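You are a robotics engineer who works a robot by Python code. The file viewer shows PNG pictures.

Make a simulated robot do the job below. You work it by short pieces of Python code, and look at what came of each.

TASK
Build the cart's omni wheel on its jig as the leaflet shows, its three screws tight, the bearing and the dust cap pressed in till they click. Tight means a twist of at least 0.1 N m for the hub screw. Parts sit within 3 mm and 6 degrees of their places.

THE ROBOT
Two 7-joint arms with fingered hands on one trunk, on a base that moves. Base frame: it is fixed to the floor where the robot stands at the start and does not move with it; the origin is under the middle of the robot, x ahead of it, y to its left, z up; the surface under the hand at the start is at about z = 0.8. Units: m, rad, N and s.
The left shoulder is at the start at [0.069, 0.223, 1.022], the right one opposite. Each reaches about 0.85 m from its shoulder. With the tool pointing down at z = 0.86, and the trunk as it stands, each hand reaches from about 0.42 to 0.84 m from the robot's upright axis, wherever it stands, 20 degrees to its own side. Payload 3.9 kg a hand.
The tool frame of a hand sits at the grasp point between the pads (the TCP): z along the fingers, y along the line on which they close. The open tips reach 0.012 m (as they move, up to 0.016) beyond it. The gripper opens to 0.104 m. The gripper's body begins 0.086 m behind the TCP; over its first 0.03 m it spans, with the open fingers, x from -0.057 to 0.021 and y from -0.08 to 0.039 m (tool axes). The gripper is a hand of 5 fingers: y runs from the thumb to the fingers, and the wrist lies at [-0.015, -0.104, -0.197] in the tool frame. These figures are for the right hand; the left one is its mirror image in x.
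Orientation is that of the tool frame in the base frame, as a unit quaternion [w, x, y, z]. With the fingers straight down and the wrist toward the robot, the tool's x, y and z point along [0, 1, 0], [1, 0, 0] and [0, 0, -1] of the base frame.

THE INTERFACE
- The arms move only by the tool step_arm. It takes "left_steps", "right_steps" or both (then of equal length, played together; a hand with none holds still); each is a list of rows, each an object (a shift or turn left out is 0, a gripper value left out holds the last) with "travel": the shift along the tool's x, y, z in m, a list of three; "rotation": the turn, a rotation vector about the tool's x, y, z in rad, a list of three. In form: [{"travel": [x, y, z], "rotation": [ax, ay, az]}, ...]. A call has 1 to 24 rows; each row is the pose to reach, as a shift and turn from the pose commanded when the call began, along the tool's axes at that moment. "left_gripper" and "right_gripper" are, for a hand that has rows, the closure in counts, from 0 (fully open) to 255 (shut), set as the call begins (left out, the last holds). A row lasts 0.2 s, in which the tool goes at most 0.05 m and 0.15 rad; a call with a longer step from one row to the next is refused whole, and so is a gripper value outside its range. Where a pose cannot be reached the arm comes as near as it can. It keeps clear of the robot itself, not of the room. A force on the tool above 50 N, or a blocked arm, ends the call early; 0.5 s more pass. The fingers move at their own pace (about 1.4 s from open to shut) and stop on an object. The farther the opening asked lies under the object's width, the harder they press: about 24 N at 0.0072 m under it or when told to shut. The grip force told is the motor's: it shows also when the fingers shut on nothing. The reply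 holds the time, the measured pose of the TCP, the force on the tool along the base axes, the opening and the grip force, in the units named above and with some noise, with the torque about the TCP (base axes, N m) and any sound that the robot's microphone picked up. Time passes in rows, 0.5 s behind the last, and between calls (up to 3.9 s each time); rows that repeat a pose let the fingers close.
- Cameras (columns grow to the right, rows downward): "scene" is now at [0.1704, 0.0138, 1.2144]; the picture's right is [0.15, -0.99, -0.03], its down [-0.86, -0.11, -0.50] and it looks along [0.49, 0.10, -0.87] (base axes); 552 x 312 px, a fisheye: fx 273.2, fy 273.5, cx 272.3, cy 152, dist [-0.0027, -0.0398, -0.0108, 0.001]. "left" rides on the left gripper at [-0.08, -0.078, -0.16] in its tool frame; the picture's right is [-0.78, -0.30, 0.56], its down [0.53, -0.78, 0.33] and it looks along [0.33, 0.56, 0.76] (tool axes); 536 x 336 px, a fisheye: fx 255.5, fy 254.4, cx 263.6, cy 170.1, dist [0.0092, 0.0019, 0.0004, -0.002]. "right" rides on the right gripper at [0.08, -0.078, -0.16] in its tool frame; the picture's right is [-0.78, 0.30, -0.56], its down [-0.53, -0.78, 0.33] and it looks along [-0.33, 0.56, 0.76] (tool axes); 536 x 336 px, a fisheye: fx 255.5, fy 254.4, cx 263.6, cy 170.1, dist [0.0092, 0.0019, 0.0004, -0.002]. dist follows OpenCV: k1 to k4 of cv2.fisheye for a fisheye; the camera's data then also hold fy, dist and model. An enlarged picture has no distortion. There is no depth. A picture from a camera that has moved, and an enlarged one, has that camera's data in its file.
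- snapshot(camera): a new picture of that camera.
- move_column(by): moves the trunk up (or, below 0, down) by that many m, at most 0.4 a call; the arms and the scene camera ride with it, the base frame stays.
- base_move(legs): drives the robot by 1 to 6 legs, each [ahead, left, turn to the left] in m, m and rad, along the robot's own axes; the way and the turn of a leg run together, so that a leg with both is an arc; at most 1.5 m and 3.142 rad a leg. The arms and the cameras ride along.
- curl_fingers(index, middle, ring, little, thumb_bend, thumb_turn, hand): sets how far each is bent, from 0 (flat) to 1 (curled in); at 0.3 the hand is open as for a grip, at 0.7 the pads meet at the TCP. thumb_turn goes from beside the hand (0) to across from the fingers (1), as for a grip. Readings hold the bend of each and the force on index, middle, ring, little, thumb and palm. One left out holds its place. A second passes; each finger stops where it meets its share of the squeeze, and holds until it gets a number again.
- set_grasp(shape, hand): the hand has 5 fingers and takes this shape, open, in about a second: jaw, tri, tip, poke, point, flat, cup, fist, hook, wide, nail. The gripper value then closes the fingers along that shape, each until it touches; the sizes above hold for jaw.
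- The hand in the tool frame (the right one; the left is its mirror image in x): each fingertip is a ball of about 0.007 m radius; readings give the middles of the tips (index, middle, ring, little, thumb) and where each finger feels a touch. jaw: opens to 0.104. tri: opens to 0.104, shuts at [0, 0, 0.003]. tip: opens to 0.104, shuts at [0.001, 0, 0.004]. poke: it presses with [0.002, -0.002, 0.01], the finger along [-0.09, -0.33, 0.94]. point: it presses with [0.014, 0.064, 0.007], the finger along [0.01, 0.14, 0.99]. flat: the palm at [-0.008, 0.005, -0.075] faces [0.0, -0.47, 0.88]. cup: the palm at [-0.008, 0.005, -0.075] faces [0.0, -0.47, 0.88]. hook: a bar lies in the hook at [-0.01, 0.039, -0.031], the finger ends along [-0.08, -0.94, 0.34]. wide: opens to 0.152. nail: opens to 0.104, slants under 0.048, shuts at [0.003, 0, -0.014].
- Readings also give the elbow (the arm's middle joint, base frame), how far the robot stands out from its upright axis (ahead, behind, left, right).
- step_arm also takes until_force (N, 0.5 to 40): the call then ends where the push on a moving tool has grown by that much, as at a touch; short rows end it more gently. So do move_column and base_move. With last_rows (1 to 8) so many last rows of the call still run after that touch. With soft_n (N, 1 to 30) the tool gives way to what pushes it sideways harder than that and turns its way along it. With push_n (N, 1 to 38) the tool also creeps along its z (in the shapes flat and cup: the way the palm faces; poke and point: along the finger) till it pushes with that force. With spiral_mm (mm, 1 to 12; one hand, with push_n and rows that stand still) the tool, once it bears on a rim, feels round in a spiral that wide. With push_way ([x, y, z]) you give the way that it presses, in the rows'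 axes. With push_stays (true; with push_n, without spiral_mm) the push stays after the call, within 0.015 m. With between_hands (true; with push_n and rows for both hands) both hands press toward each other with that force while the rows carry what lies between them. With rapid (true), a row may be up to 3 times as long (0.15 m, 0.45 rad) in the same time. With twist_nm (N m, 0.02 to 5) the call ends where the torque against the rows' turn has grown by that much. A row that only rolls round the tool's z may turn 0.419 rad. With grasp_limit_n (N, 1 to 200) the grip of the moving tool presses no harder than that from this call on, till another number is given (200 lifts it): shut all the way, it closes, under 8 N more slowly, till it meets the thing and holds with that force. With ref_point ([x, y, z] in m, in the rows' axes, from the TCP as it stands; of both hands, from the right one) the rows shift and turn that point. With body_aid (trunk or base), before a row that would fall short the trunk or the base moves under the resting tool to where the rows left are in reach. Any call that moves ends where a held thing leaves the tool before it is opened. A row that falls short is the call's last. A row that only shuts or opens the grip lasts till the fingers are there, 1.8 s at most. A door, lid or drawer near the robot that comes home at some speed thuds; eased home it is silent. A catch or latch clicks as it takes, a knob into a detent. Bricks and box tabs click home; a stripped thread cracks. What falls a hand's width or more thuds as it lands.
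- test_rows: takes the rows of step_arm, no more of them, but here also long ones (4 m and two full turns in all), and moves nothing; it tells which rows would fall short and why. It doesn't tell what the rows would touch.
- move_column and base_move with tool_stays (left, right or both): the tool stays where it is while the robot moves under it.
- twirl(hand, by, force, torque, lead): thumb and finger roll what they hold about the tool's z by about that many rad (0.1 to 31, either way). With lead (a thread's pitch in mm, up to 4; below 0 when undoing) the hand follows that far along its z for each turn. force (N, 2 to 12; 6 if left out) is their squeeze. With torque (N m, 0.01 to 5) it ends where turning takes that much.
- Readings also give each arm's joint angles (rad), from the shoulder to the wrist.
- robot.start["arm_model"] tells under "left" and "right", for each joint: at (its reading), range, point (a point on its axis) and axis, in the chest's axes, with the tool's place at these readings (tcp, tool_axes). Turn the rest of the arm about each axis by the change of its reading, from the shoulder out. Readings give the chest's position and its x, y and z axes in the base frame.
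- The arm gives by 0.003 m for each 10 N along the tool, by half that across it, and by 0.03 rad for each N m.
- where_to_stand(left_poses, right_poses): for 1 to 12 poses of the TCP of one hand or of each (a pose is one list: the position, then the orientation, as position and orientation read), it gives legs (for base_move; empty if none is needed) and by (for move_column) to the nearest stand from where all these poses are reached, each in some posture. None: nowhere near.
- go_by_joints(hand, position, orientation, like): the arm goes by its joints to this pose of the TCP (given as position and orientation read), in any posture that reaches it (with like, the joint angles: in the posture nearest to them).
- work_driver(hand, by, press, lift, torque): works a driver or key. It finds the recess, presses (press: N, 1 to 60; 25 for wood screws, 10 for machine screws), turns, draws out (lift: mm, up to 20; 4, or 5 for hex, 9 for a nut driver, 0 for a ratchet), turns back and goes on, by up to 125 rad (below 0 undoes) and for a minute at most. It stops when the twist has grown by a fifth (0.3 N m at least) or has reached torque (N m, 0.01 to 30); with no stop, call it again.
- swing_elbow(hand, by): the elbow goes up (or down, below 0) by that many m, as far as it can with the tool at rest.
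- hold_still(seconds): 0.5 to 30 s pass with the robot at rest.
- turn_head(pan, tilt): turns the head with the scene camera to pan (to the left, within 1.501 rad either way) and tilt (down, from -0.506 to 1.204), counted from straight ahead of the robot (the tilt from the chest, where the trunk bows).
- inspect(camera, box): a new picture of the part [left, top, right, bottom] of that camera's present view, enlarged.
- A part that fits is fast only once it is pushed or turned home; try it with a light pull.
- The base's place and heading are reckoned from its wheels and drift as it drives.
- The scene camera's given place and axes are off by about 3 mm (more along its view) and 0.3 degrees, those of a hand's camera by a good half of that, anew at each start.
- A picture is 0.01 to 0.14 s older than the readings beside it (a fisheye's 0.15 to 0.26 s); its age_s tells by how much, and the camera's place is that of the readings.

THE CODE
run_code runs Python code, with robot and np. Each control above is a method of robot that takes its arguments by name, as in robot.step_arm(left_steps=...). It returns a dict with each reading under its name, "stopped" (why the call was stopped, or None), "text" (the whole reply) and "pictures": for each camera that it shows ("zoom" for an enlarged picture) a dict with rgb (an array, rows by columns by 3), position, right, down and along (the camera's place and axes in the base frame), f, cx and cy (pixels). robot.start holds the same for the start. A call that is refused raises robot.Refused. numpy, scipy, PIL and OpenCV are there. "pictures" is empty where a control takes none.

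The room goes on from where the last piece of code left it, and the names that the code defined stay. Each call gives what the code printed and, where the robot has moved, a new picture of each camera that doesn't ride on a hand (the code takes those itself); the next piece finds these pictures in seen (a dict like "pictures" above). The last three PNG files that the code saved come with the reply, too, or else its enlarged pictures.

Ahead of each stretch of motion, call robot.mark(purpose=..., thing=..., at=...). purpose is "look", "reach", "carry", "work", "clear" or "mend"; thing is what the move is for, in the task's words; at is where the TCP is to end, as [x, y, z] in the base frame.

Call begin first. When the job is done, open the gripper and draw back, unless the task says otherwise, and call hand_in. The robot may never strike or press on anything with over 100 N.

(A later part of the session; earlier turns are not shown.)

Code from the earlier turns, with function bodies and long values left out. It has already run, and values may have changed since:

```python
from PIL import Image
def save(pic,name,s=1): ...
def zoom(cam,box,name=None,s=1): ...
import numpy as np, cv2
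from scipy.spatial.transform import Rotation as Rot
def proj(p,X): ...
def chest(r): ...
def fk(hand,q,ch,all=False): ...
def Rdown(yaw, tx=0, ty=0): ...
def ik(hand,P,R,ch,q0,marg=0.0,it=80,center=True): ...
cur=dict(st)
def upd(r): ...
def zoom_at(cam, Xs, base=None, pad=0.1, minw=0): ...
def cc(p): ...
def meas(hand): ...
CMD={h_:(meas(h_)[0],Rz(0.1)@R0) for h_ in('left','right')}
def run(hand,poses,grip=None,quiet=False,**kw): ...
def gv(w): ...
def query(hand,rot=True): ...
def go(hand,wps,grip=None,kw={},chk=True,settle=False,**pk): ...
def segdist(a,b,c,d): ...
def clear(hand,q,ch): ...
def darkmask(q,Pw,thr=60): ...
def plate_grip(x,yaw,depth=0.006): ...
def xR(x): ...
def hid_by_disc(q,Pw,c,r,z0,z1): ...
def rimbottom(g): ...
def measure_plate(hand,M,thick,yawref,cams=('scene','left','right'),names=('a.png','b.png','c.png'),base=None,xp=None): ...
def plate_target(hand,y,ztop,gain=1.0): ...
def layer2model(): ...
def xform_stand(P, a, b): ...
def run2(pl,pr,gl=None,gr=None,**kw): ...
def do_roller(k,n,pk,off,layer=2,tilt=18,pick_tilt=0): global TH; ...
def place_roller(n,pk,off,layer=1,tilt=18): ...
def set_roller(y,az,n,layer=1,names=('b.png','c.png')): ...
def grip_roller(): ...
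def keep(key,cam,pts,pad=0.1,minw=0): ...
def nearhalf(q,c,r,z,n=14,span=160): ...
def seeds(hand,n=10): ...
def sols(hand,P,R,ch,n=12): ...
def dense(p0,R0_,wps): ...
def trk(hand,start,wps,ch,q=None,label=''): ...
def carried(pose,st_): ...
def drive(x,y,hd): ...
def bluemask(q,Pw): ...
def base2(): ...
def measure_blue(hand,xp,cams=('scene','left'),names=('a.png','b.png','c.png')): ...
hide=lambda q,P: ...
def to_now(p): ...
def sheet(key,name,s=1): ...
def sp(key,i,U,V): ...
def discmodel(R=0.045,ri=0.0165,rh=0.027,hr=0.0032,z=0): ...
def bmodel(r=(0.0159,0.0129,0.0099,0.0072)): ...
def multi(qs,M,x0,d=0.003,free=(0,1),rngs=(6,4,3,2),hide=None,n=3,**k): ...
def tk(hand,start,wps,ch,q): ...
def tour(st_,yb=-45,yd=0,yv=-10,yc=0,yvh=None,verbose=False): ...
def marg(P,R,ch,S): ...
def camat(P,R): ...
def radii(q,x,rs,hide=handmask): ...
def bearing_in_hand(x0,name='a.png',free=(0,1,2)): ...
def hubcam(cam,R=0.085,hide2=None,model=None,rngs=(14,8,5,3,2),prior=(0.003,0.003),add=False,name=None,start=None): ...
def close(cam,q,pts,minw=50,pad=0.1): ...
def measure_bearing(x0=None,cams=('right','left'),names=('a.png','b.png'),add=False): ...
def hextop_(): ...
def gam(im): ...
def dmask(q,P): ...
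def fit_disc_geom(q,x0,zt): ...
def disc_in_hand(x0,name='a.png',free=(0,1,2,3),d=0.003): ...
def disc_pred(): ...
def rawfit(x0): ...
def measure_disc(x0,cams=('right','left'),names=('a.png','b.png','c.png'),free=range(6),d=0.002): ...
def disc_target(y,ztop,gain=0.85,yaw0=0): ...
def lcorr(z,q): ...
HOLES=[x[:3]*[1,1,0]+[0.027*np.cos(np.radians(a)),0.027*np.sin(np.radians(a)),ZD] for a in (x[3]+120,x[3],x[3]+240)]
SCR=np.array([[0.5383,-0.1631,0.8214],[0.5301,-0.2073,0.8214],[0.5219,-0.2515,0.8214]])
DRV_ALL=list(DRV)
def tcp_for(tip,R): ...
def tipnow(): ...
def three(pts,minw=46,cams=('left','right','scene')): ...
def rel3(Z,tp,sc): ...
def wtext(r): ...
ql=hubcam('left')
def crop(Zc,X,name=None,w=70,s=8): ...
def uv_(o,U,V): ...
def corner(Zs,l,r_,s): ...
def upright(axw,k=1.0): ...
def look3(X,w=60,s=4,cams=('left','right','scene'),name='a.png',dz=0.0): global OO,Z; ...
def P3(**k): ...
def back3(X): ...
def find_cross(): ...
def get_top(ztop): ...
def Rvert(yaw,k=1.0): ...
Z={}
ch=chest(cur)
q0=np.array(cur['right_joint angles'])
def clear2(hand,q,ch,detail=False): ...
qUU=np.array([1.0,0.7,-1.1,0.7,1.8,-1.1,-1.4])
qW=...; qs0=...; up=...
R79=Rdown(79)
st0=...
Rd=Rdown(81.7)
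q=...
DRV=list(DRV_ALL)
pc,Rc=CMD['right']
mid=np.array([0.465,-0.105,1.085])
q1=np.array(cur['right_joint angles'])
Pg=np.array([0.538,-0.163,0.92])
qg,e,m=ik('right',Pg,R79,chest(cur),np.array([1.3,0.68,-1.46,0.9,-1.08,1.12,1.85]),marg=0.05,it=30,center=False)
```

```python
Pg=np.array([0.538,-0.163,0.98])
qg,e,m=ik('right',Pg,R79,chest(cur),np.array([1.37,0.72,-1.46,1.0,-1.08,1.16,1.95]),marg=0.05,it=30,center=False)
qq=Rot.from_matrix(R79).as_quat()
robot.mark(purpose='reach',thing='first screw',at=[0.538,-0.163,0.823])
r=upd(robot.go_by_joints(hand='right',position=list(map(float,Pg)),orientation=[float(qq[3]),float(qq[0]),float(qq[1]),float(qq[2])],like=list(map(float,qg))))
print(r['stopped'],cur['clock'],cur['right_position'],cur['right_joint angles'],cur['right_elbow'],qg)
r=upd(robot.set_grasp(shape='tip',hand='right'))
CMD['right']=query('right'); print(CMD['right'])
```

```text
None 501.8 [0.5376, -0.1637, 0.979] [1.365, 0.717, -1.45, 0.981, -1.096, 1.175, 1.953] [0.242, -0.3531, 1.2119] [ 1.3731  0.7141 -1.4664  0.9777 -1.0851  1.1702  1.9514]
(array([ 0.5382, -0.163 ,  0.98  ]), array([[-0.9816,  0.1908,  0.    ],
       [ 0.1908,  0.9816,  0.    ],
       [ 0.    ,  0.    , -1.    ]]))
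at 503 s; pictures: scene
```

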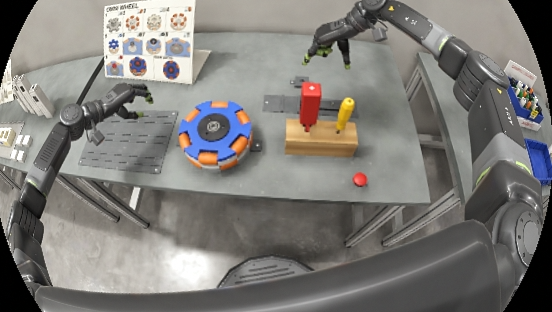

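```python
CMD['right']=(CMD['right'][0],R79)
PIN=np.array([0,-0.0008,0.0037])
S0=np.array([0.5387,-0.1632,0.8215])
tg=S0*[1,1,0]+[0,0,0.8193+0.012]-R79@PIN
robot.mark(purpose='reach',thing='first screw',at=list(np.round(tg-[0,0,0.012],3)))
r=go('right',[(tg,R79)],grip=gv(0.024),kw=dict(grasp_limit_n=10),settle=True,vmax=0.03,start_slow=0.012,end_slow=0.006,acc=0.008)
print(cur['right_fingertips'],cur['right_joint angles'],cur['right_elbow'],clear2('right',np.array(cur['right_joint angles']),chest(cur),True))
def tipsw(hand='right'):
    p,R=meas(hand); return p+np.array(cur[hand+'_fingertips'])[[0,4]]@R.T
def view2(pts,minw=46,cams=('left','right'),ring_=True):
    global Z
    Z={}
    for c_ in cams:
        z=zoom_at(c_,pts,minw=minw); q=lcorr(z,ql) if c_=='left' else cc(z); Z[c_]=q
        im=np.array(Image.fromarray(z['rgb']).resize((z['rgb'].shape[1]*2,z['rgb'].shape[0]*2),Image.LANCZOS))
        im=(255*(im/255.)**0.8).astype(np.uint8)
        for u,v in (proj(q,pts)+0.5)*2-0.5: cv2.drawMarker(im,(int(round(u)),int(round(v))),(255,0,255),cv2.MARKER_CROSS,10,1)
        save(im,c_[0]+'.png'); print(c_,np.round((proj(q,pts)+0.5)*2-0.5).tolist())
view2(np.vstack([tipsw(),S0]),minw=64)
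```

```text
right t 505.0 pos [ 0.5386 -0.1635  0.8363] err [-0.3 -1.1  1.3] [-2.  0. -0.] F [0.7, -0.3, 0.2] w 0.0208 ff [0.1, 0.0, 0.0, 0.1, 0.0, 0.0] 
[[0.0003, 0.0188, 0.0044], [-0.0077, -0.0036, -0.0469], [-0.025, -0.0072, -0.0548], [-0.0361, -0.0083, -0.0622], [0.0002, -0.0204, 0.0038]] [1.133, 0.52, -1.41, 0.607, -1.047, 1.08, 1.635] [0.2496, -0.2947, 1.14] (np.float64(0.023860031237153967), 'cam')
left [[405.0, 667.0], [499.0, 550.0], [464.0, 659.0]]
right [[652.0, 134.0], [403.0, 845.0], [436.0, 491.0]]
at 505 s; pictures: scene, l.png, r.png
```

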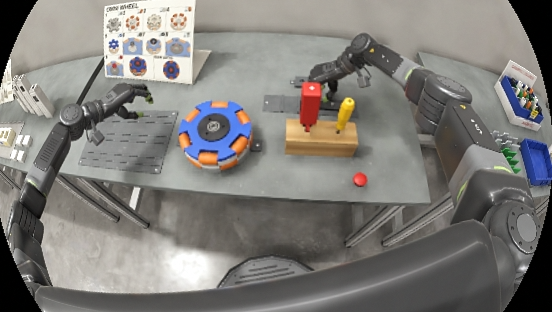

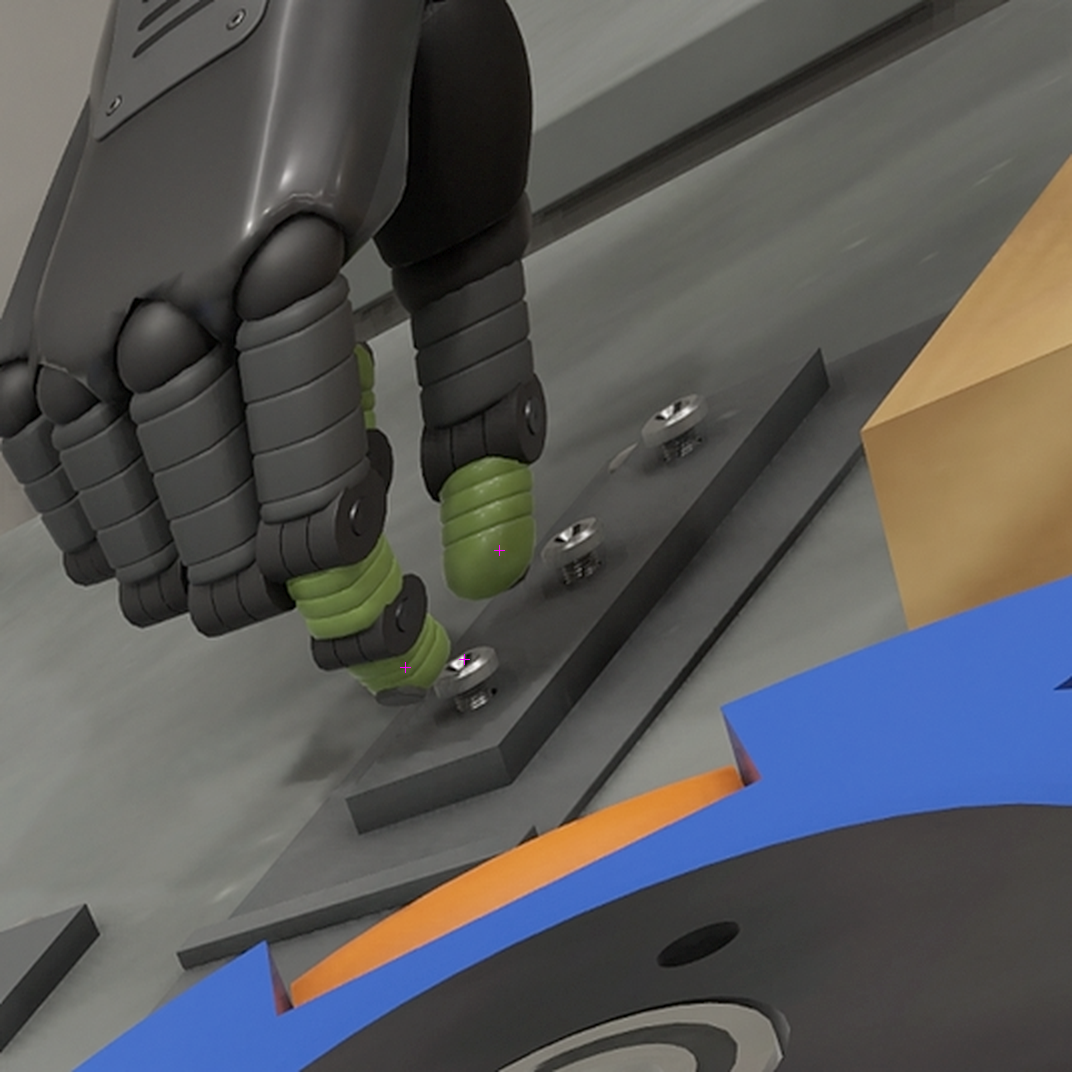

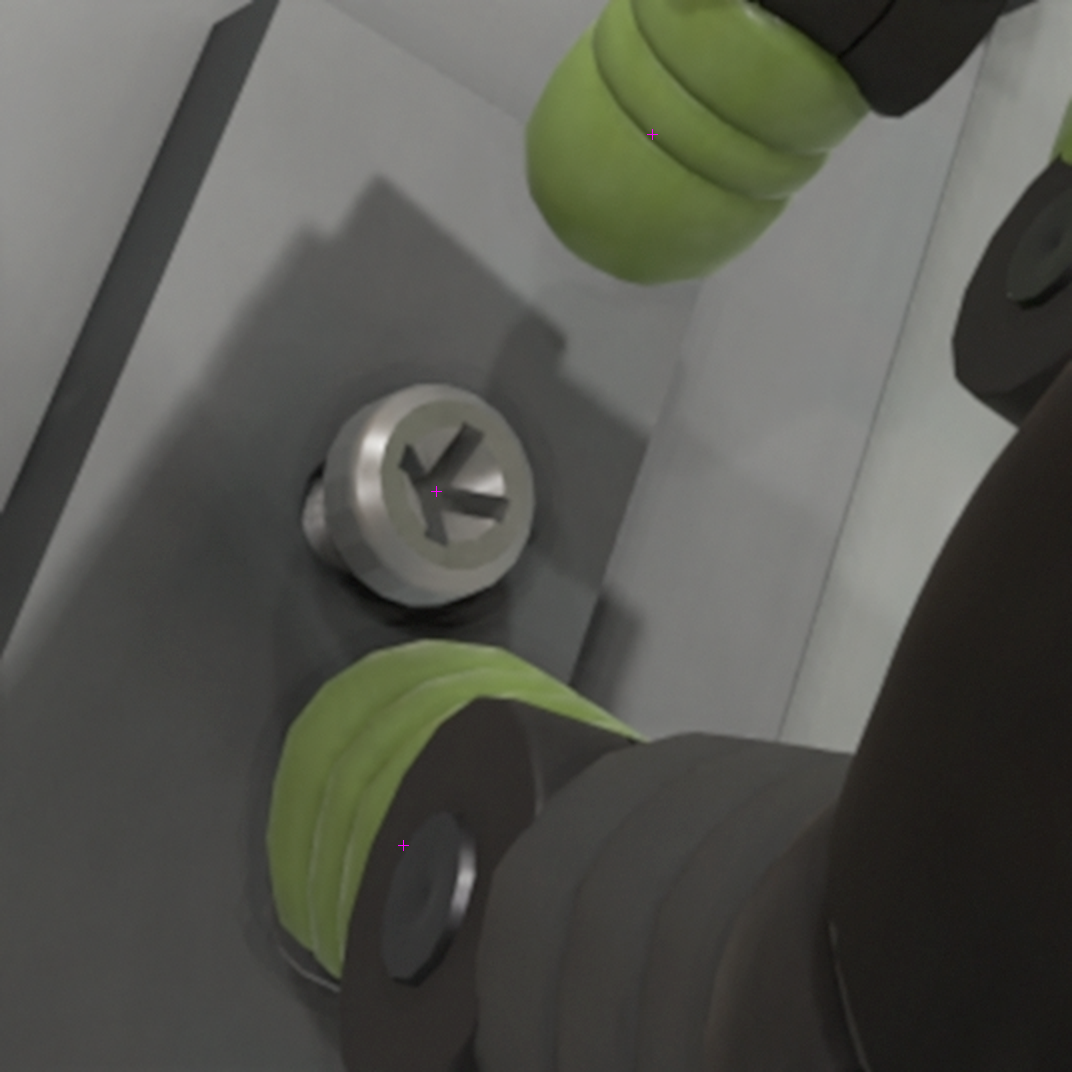

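```python
pc,Rc=CMD['right']; dz=meas('right')[0][2]-0.8232
robot.mark(purpose='reach',thing='first screw',at=list(np.round(pc-[0,0,dz],3)))
r=run('right',[(pc+[0,0.0004,-z_],Rc) for z_ in (0.005,dz-0.004,dz-0.002,dz-0.0005,dz+0.001,dz+0.002)],until_force=1.5)
CMD['right']=(query('right')[0],R79); print(CMD['right'][0],cur['right_touch'] if 'right_touch' in r else None)
view2(np.vstack([tipsw(),S0]),minw=64)
```

```text
right t 506.5 pos [ 0.5378 -0.162   0.8243] err [0. 0. 0.] [-2.  0. -0.] F [-0.4, -0.8, 1.0] w 0.0224 ff [0.4, 0.1, 0.0, 0.0, 0.4, 0.0] STOP:stopped in row 5 (right hand): the force on the tool changed by as much as was asked; the commanded pose now lies on the row's line, as far along as t
[ 0.539  -0.1619  0.8243] [[0.0028, 0.0216, 0.0111], None, None, None, [0.0039, -0.0238, 0.0134]]
left [[400.0, 664.0], [493.0, 547.0], [438.0, 602.0]]
right [[642.0, 146.0], [392.0, 849.0], [558.0, 489.0]]
at 506 s; pictures: scene, l.png, r.png
```

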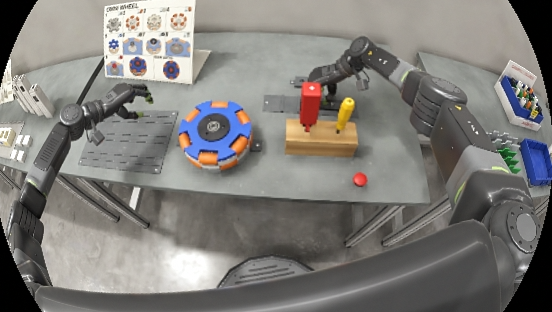

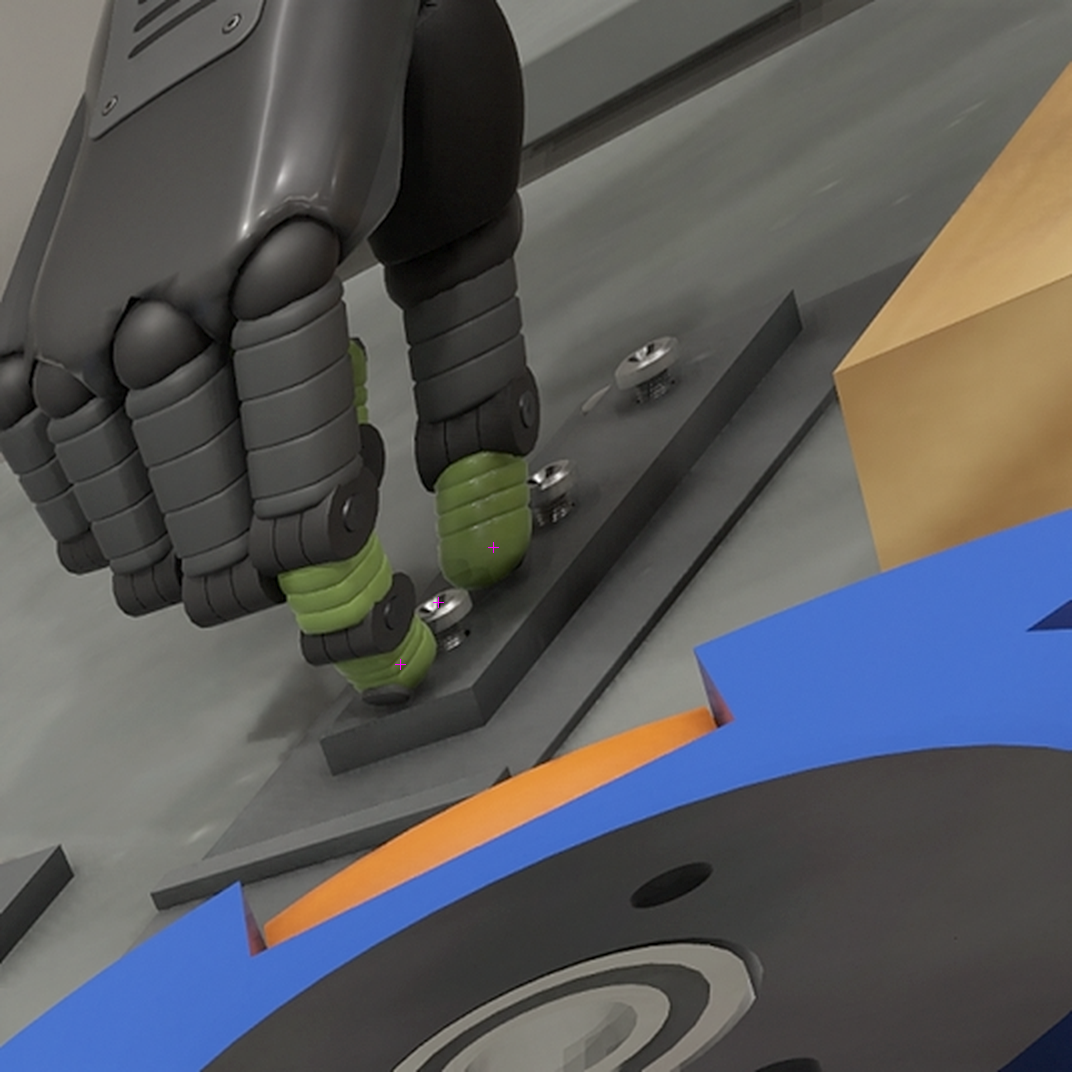

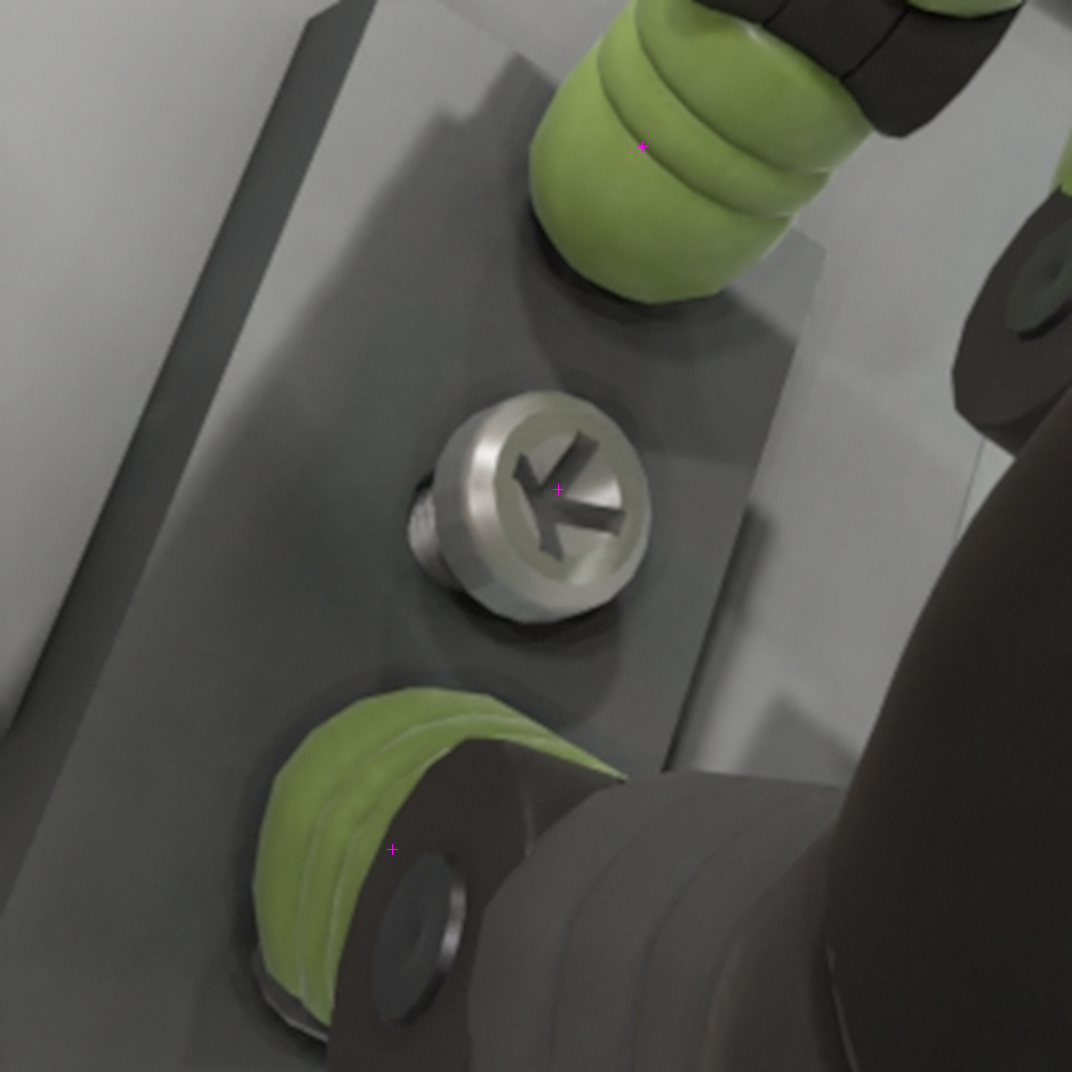

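```python
pc,Rc=CMD['right']
robot.mark(purpose='reach',thing='first screw',at=list(np.round(pc,3)))
r=run('right',[(pc+[0,-0.0004,-0.001],Rc)]*4,grip=255,grasp_limit_n=8); print(cur['right_fingertips'],r.get('right_touch'))
view2(np.vstack([tipsw(),S0]),minw=50)
```

```text
right t 507.8 pos [ 0.5382 -0.1619  0.8241] err [-0.8  0.4  0.8] [-0. -2. -0.] F [-0.4, 0.9, 2.9] w 0.0058 ff [10.0, 0.0, 0.1, 0.0, 7.8, 0.0] 
[[0.0018, 0.011, 0.0049], [-0.0083, -0.0044, -0.0506], [-0.0245, -0.0067, -0.0567], [-0.036, -0.0082, -0.0644], [-0.0003, -0.009, 0.0034]] [[0.0021, 0.0069, 0.0057], None, None, None, [0.0012, -0.0053, 0.0043]]
left [[440.0, 631.0], [486.0, 552.0], [457.0, 578.0]]
right [[564.0, 321.0], [483.0, 690.0], [551.0, 547.0]]
at 508 s; pictures: scene, l.png, r.png
```

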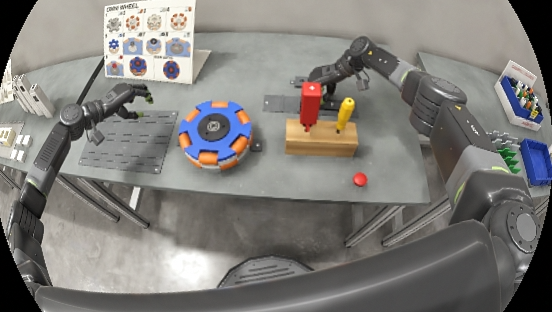

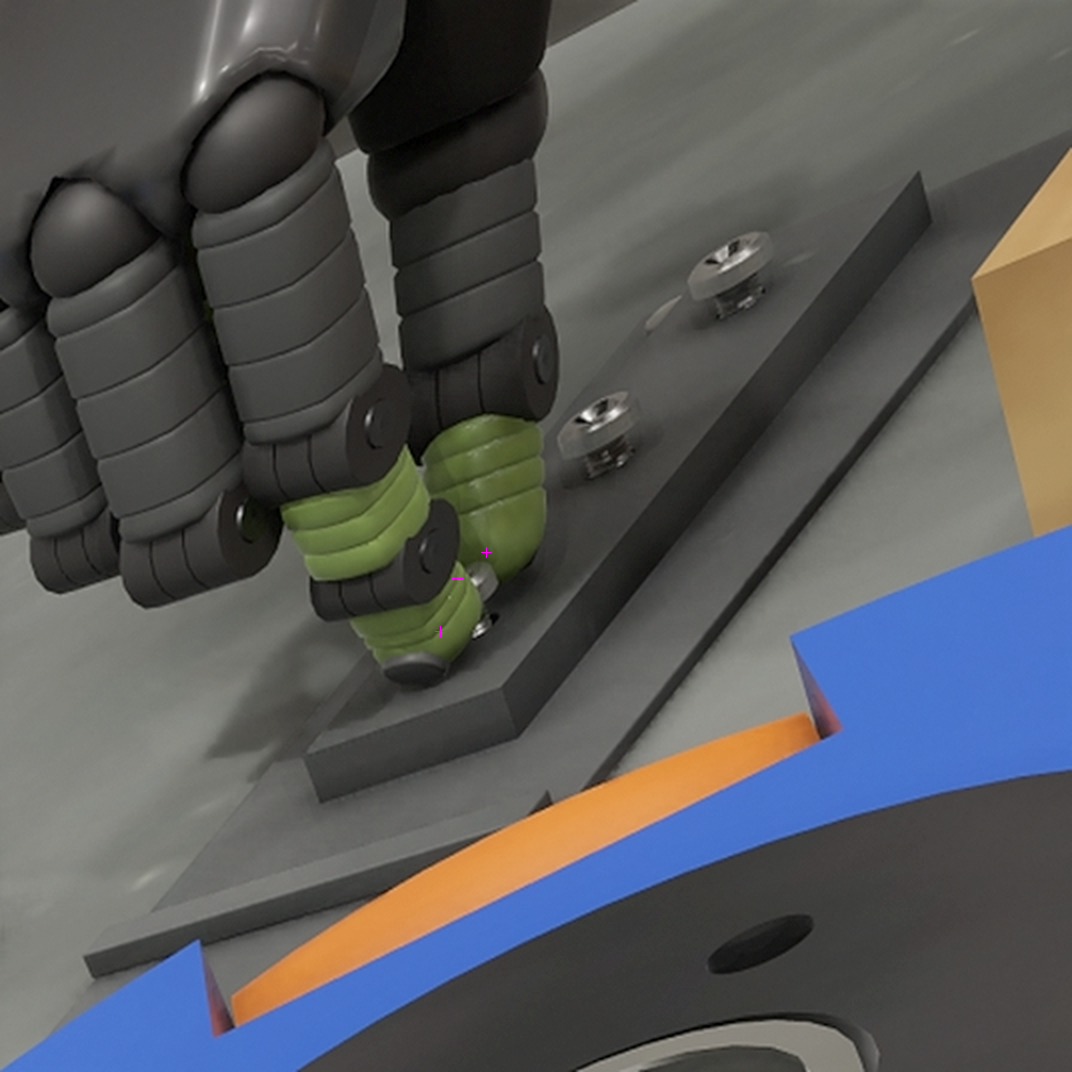

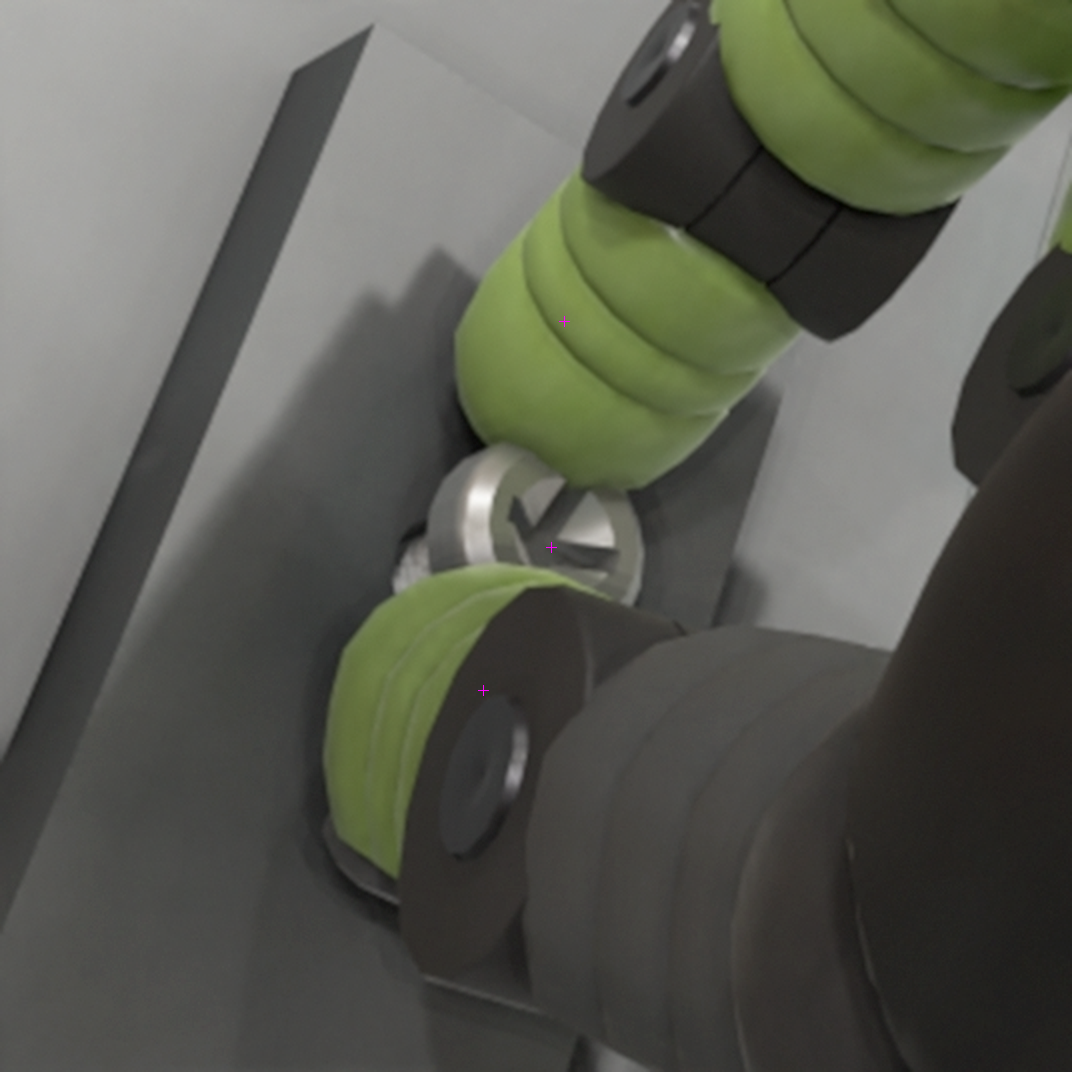

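```python
pc,Rc=CMD['right']; print(meas('right')[0])
tg=pc+[0.0005,0,0.030]
robot.mark(purpose='carry',thing='first screw',at=list(np.round(tg,3)))
r=go('right',[(pc+[0.0005,0,0.003],Rc,0.001),(tg,Rc)],settle=True,vmax=0.008,start_slow=0.003,end_slow=0.005,acc=0.003,chk=False); print(cur['right_fingertips'],r.get('right_touch'))
view2(np.vstack([tipsw(),tipsw().mean(0)-[0,0,0.017]]),minw=50,cams=('left','right','scene'))
```

```text
[ 0.5382 -0.1619  0.8241]
right t 509.4 pos [ 0.538  -0.1616  0.844 ] err [0. 0. 0.] [-2.  0. -0.] F [-0.5, 0.5, 0.0] w 0.0001 ff [0.1, 0.1, 0.0, 0.0, 0.0, 0.0] STOP:stopped in row 6 (right hand): the held thing left the tool; the commanded pose is now the measured one
[[0.0015, 0.005, 0.0041], [-0.0092, -0.0032, -0.0467], [-0.0253, -0.007, -0.0547], [-0.0373, -0.0091, -0.0619], [-0.0003, -0.0053, 0.0021]] None
left [[447.0, 578.0], [464.0, 532.0], [489.0, 654.0]]
right [[618.0, 391.0], [602.0, 586.0], [438.0, 550.0]]
scene [[527.0, 580.0], [581.0, 569.0], [541.0, 632.0]]
at 509 s; pictures: scene, l.png, r.png, s.png
```

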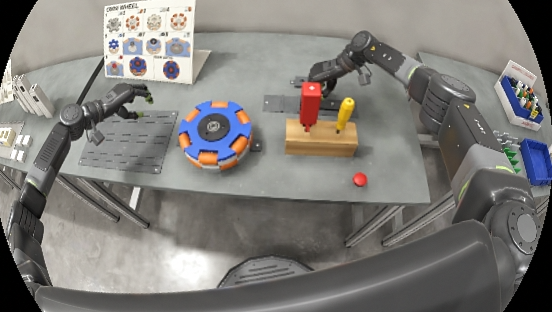

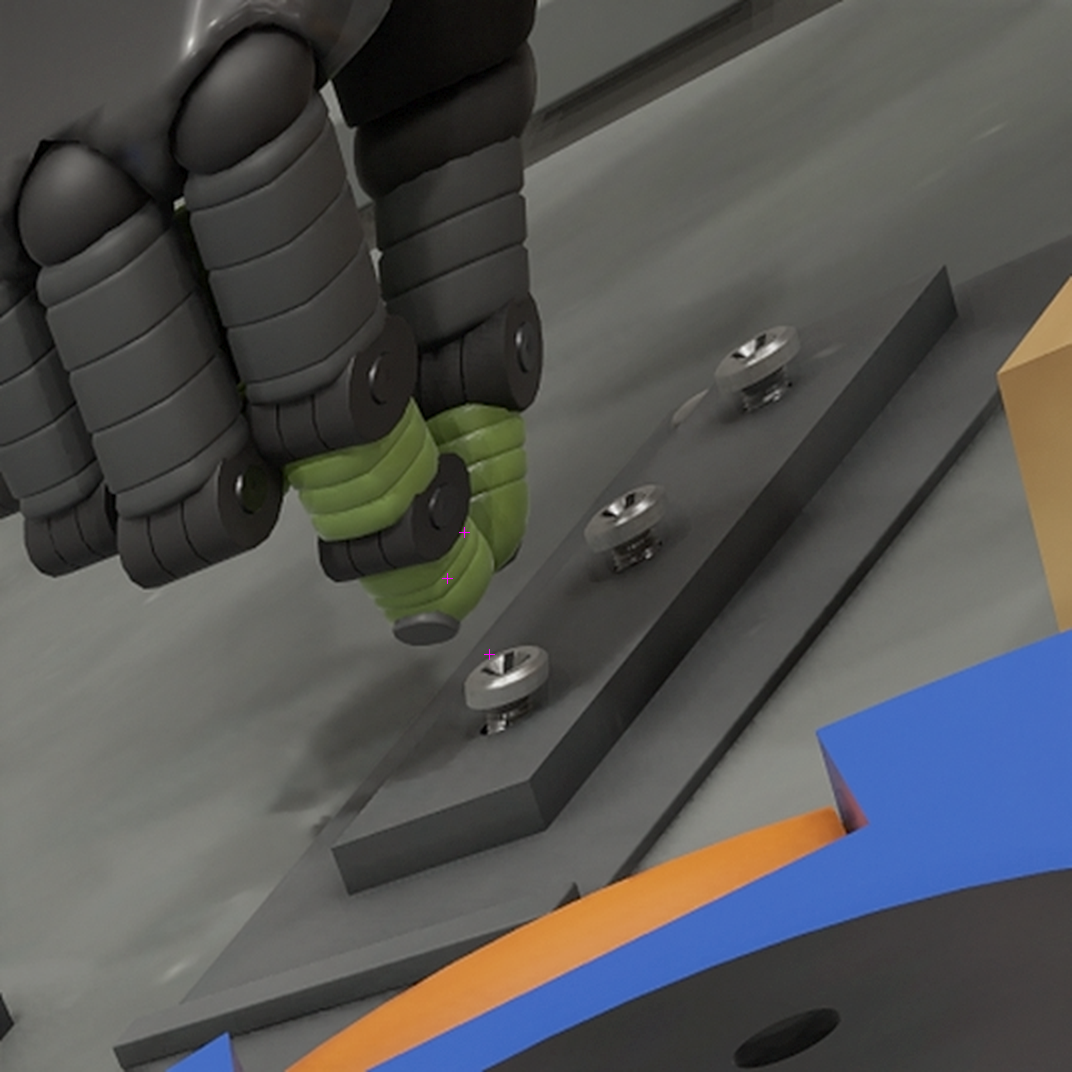

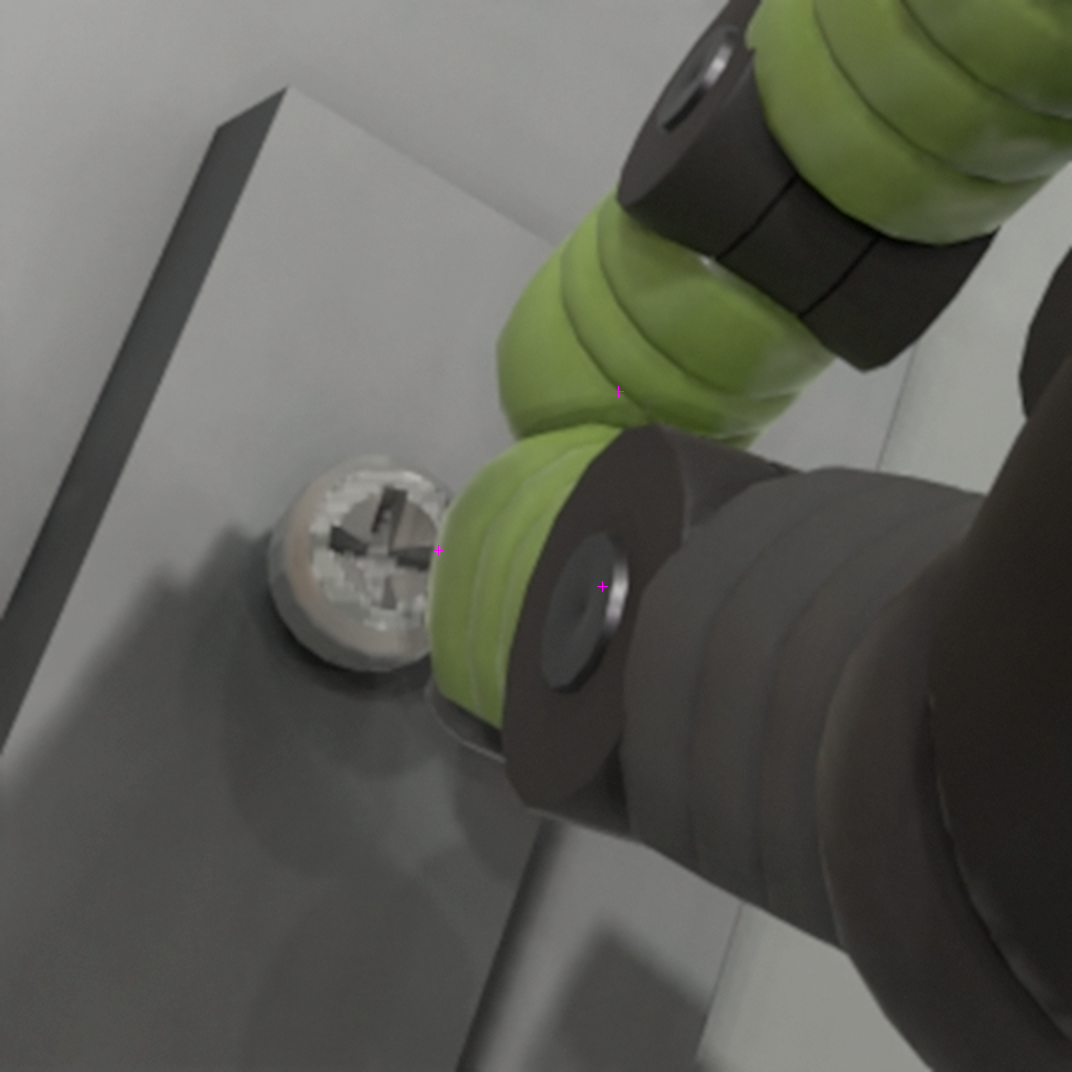

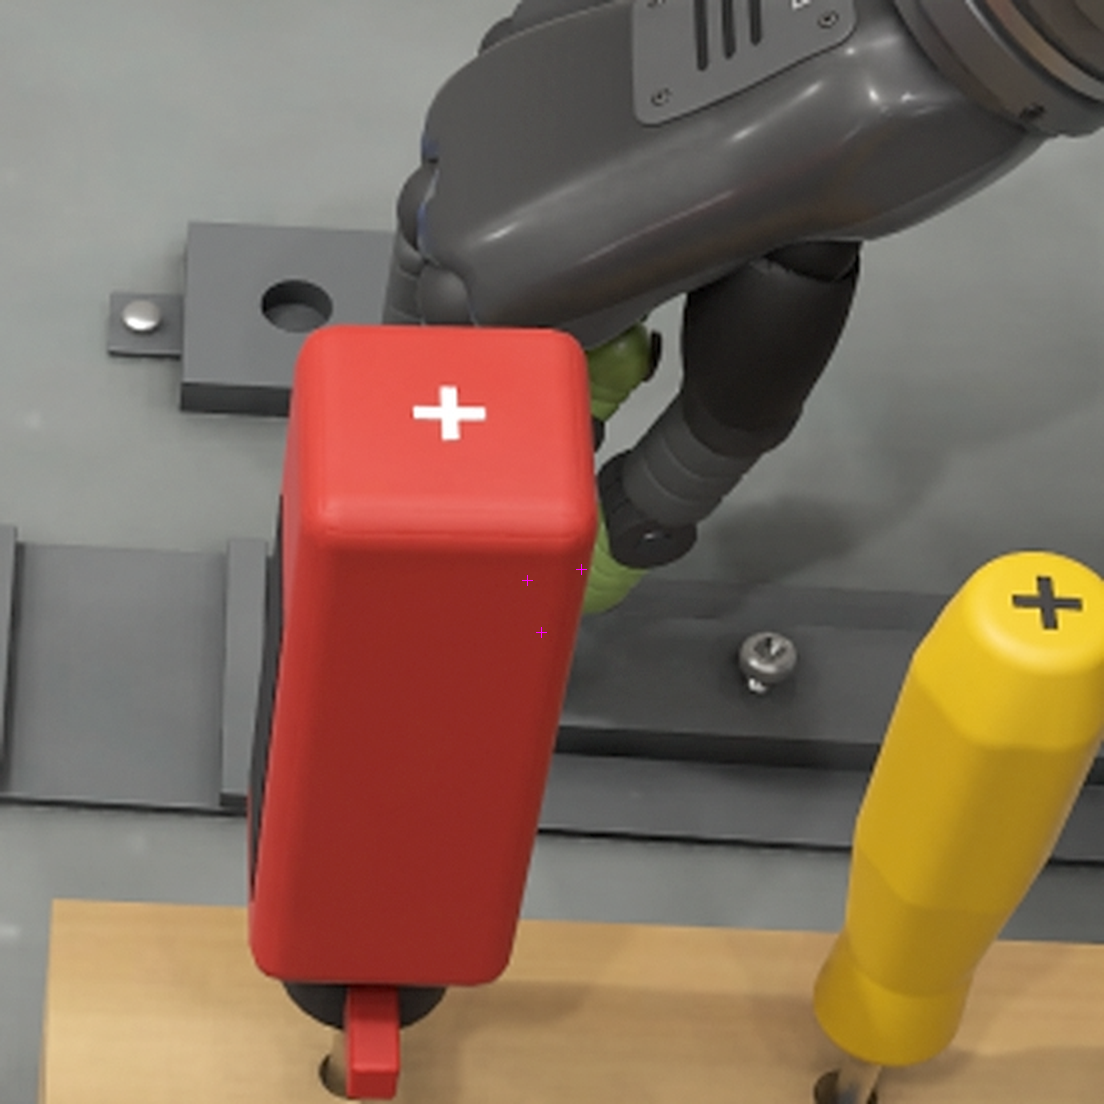

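```python
robot.mark(purpose='mend',thing='first screw',at=[0.5415,-0.158,0.822])
r=upd(robot.set_grasp(shape='nail',hand='right'))
CMD['right']=(query('right')[0],R79); pc,Rc=CMD['right']; print(pc)
PINN=np.array([0.0025,-0.004,-0.013])
tg=np.array([0.5384,-0.1631,0.8193+0.018])-R79@PINN; print(tg)
r=run('right',[(pc,Rc)],grip=gv(0.024),grasp_limit_n=5)
r=go('right',[(tg,R79)],settle=True,vmax=0.01,start_slow=0.006,end_slow=0.005,chk=False); print(cur['right_fingertips'])
view2(np.vstack([tipsw(),S0]),minw=64,cams=('left','right','scene'))
```

```text
[ 0.5375 -0.1633  0.8441]
[ 0.5416 -0.1597  0.8243]
right t 512.9 pos [ 0.5379 -0.1619  0.8441] err [ 0.4  1.4 -0. ] [-2. -2. -0.] F [0.5, 0.4, 0.4] w 0.0243 ff [0.0, 0.0, 0.0, 0.1, 0.0, 0.1] 
right t 514.2 pos [ 0.5421 -0.1593  0.8246] err [0.5 0.4 0.3] [-2.  0. -0.] F [-0.1, -0.2, 0.0] w 0.0243 ff [0.0, 0.0, 0.0, 0.1, 0.0, 0.1] 
[[0.0031, 0.0194, -0.0127], [-0.0088, -0.0036, -0.0465], [-0.0256, -0.0075, -0.0564], [-0.0365, -0.0077, -0.0618], [0.0022, -0.0204, -0.0151]]
left [[394.0, 670.0], [484.0, 544.0], [475.0, 670.0]]
right [[678.0, 116.0], [461.0, 880.0], [355.0, 621.0]]
scene [[443.0, 586.0], [648.0, 586.0], [553.0, 644.0]]
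at 514 s; pictures: scene, l.png, r.png, s.png
```

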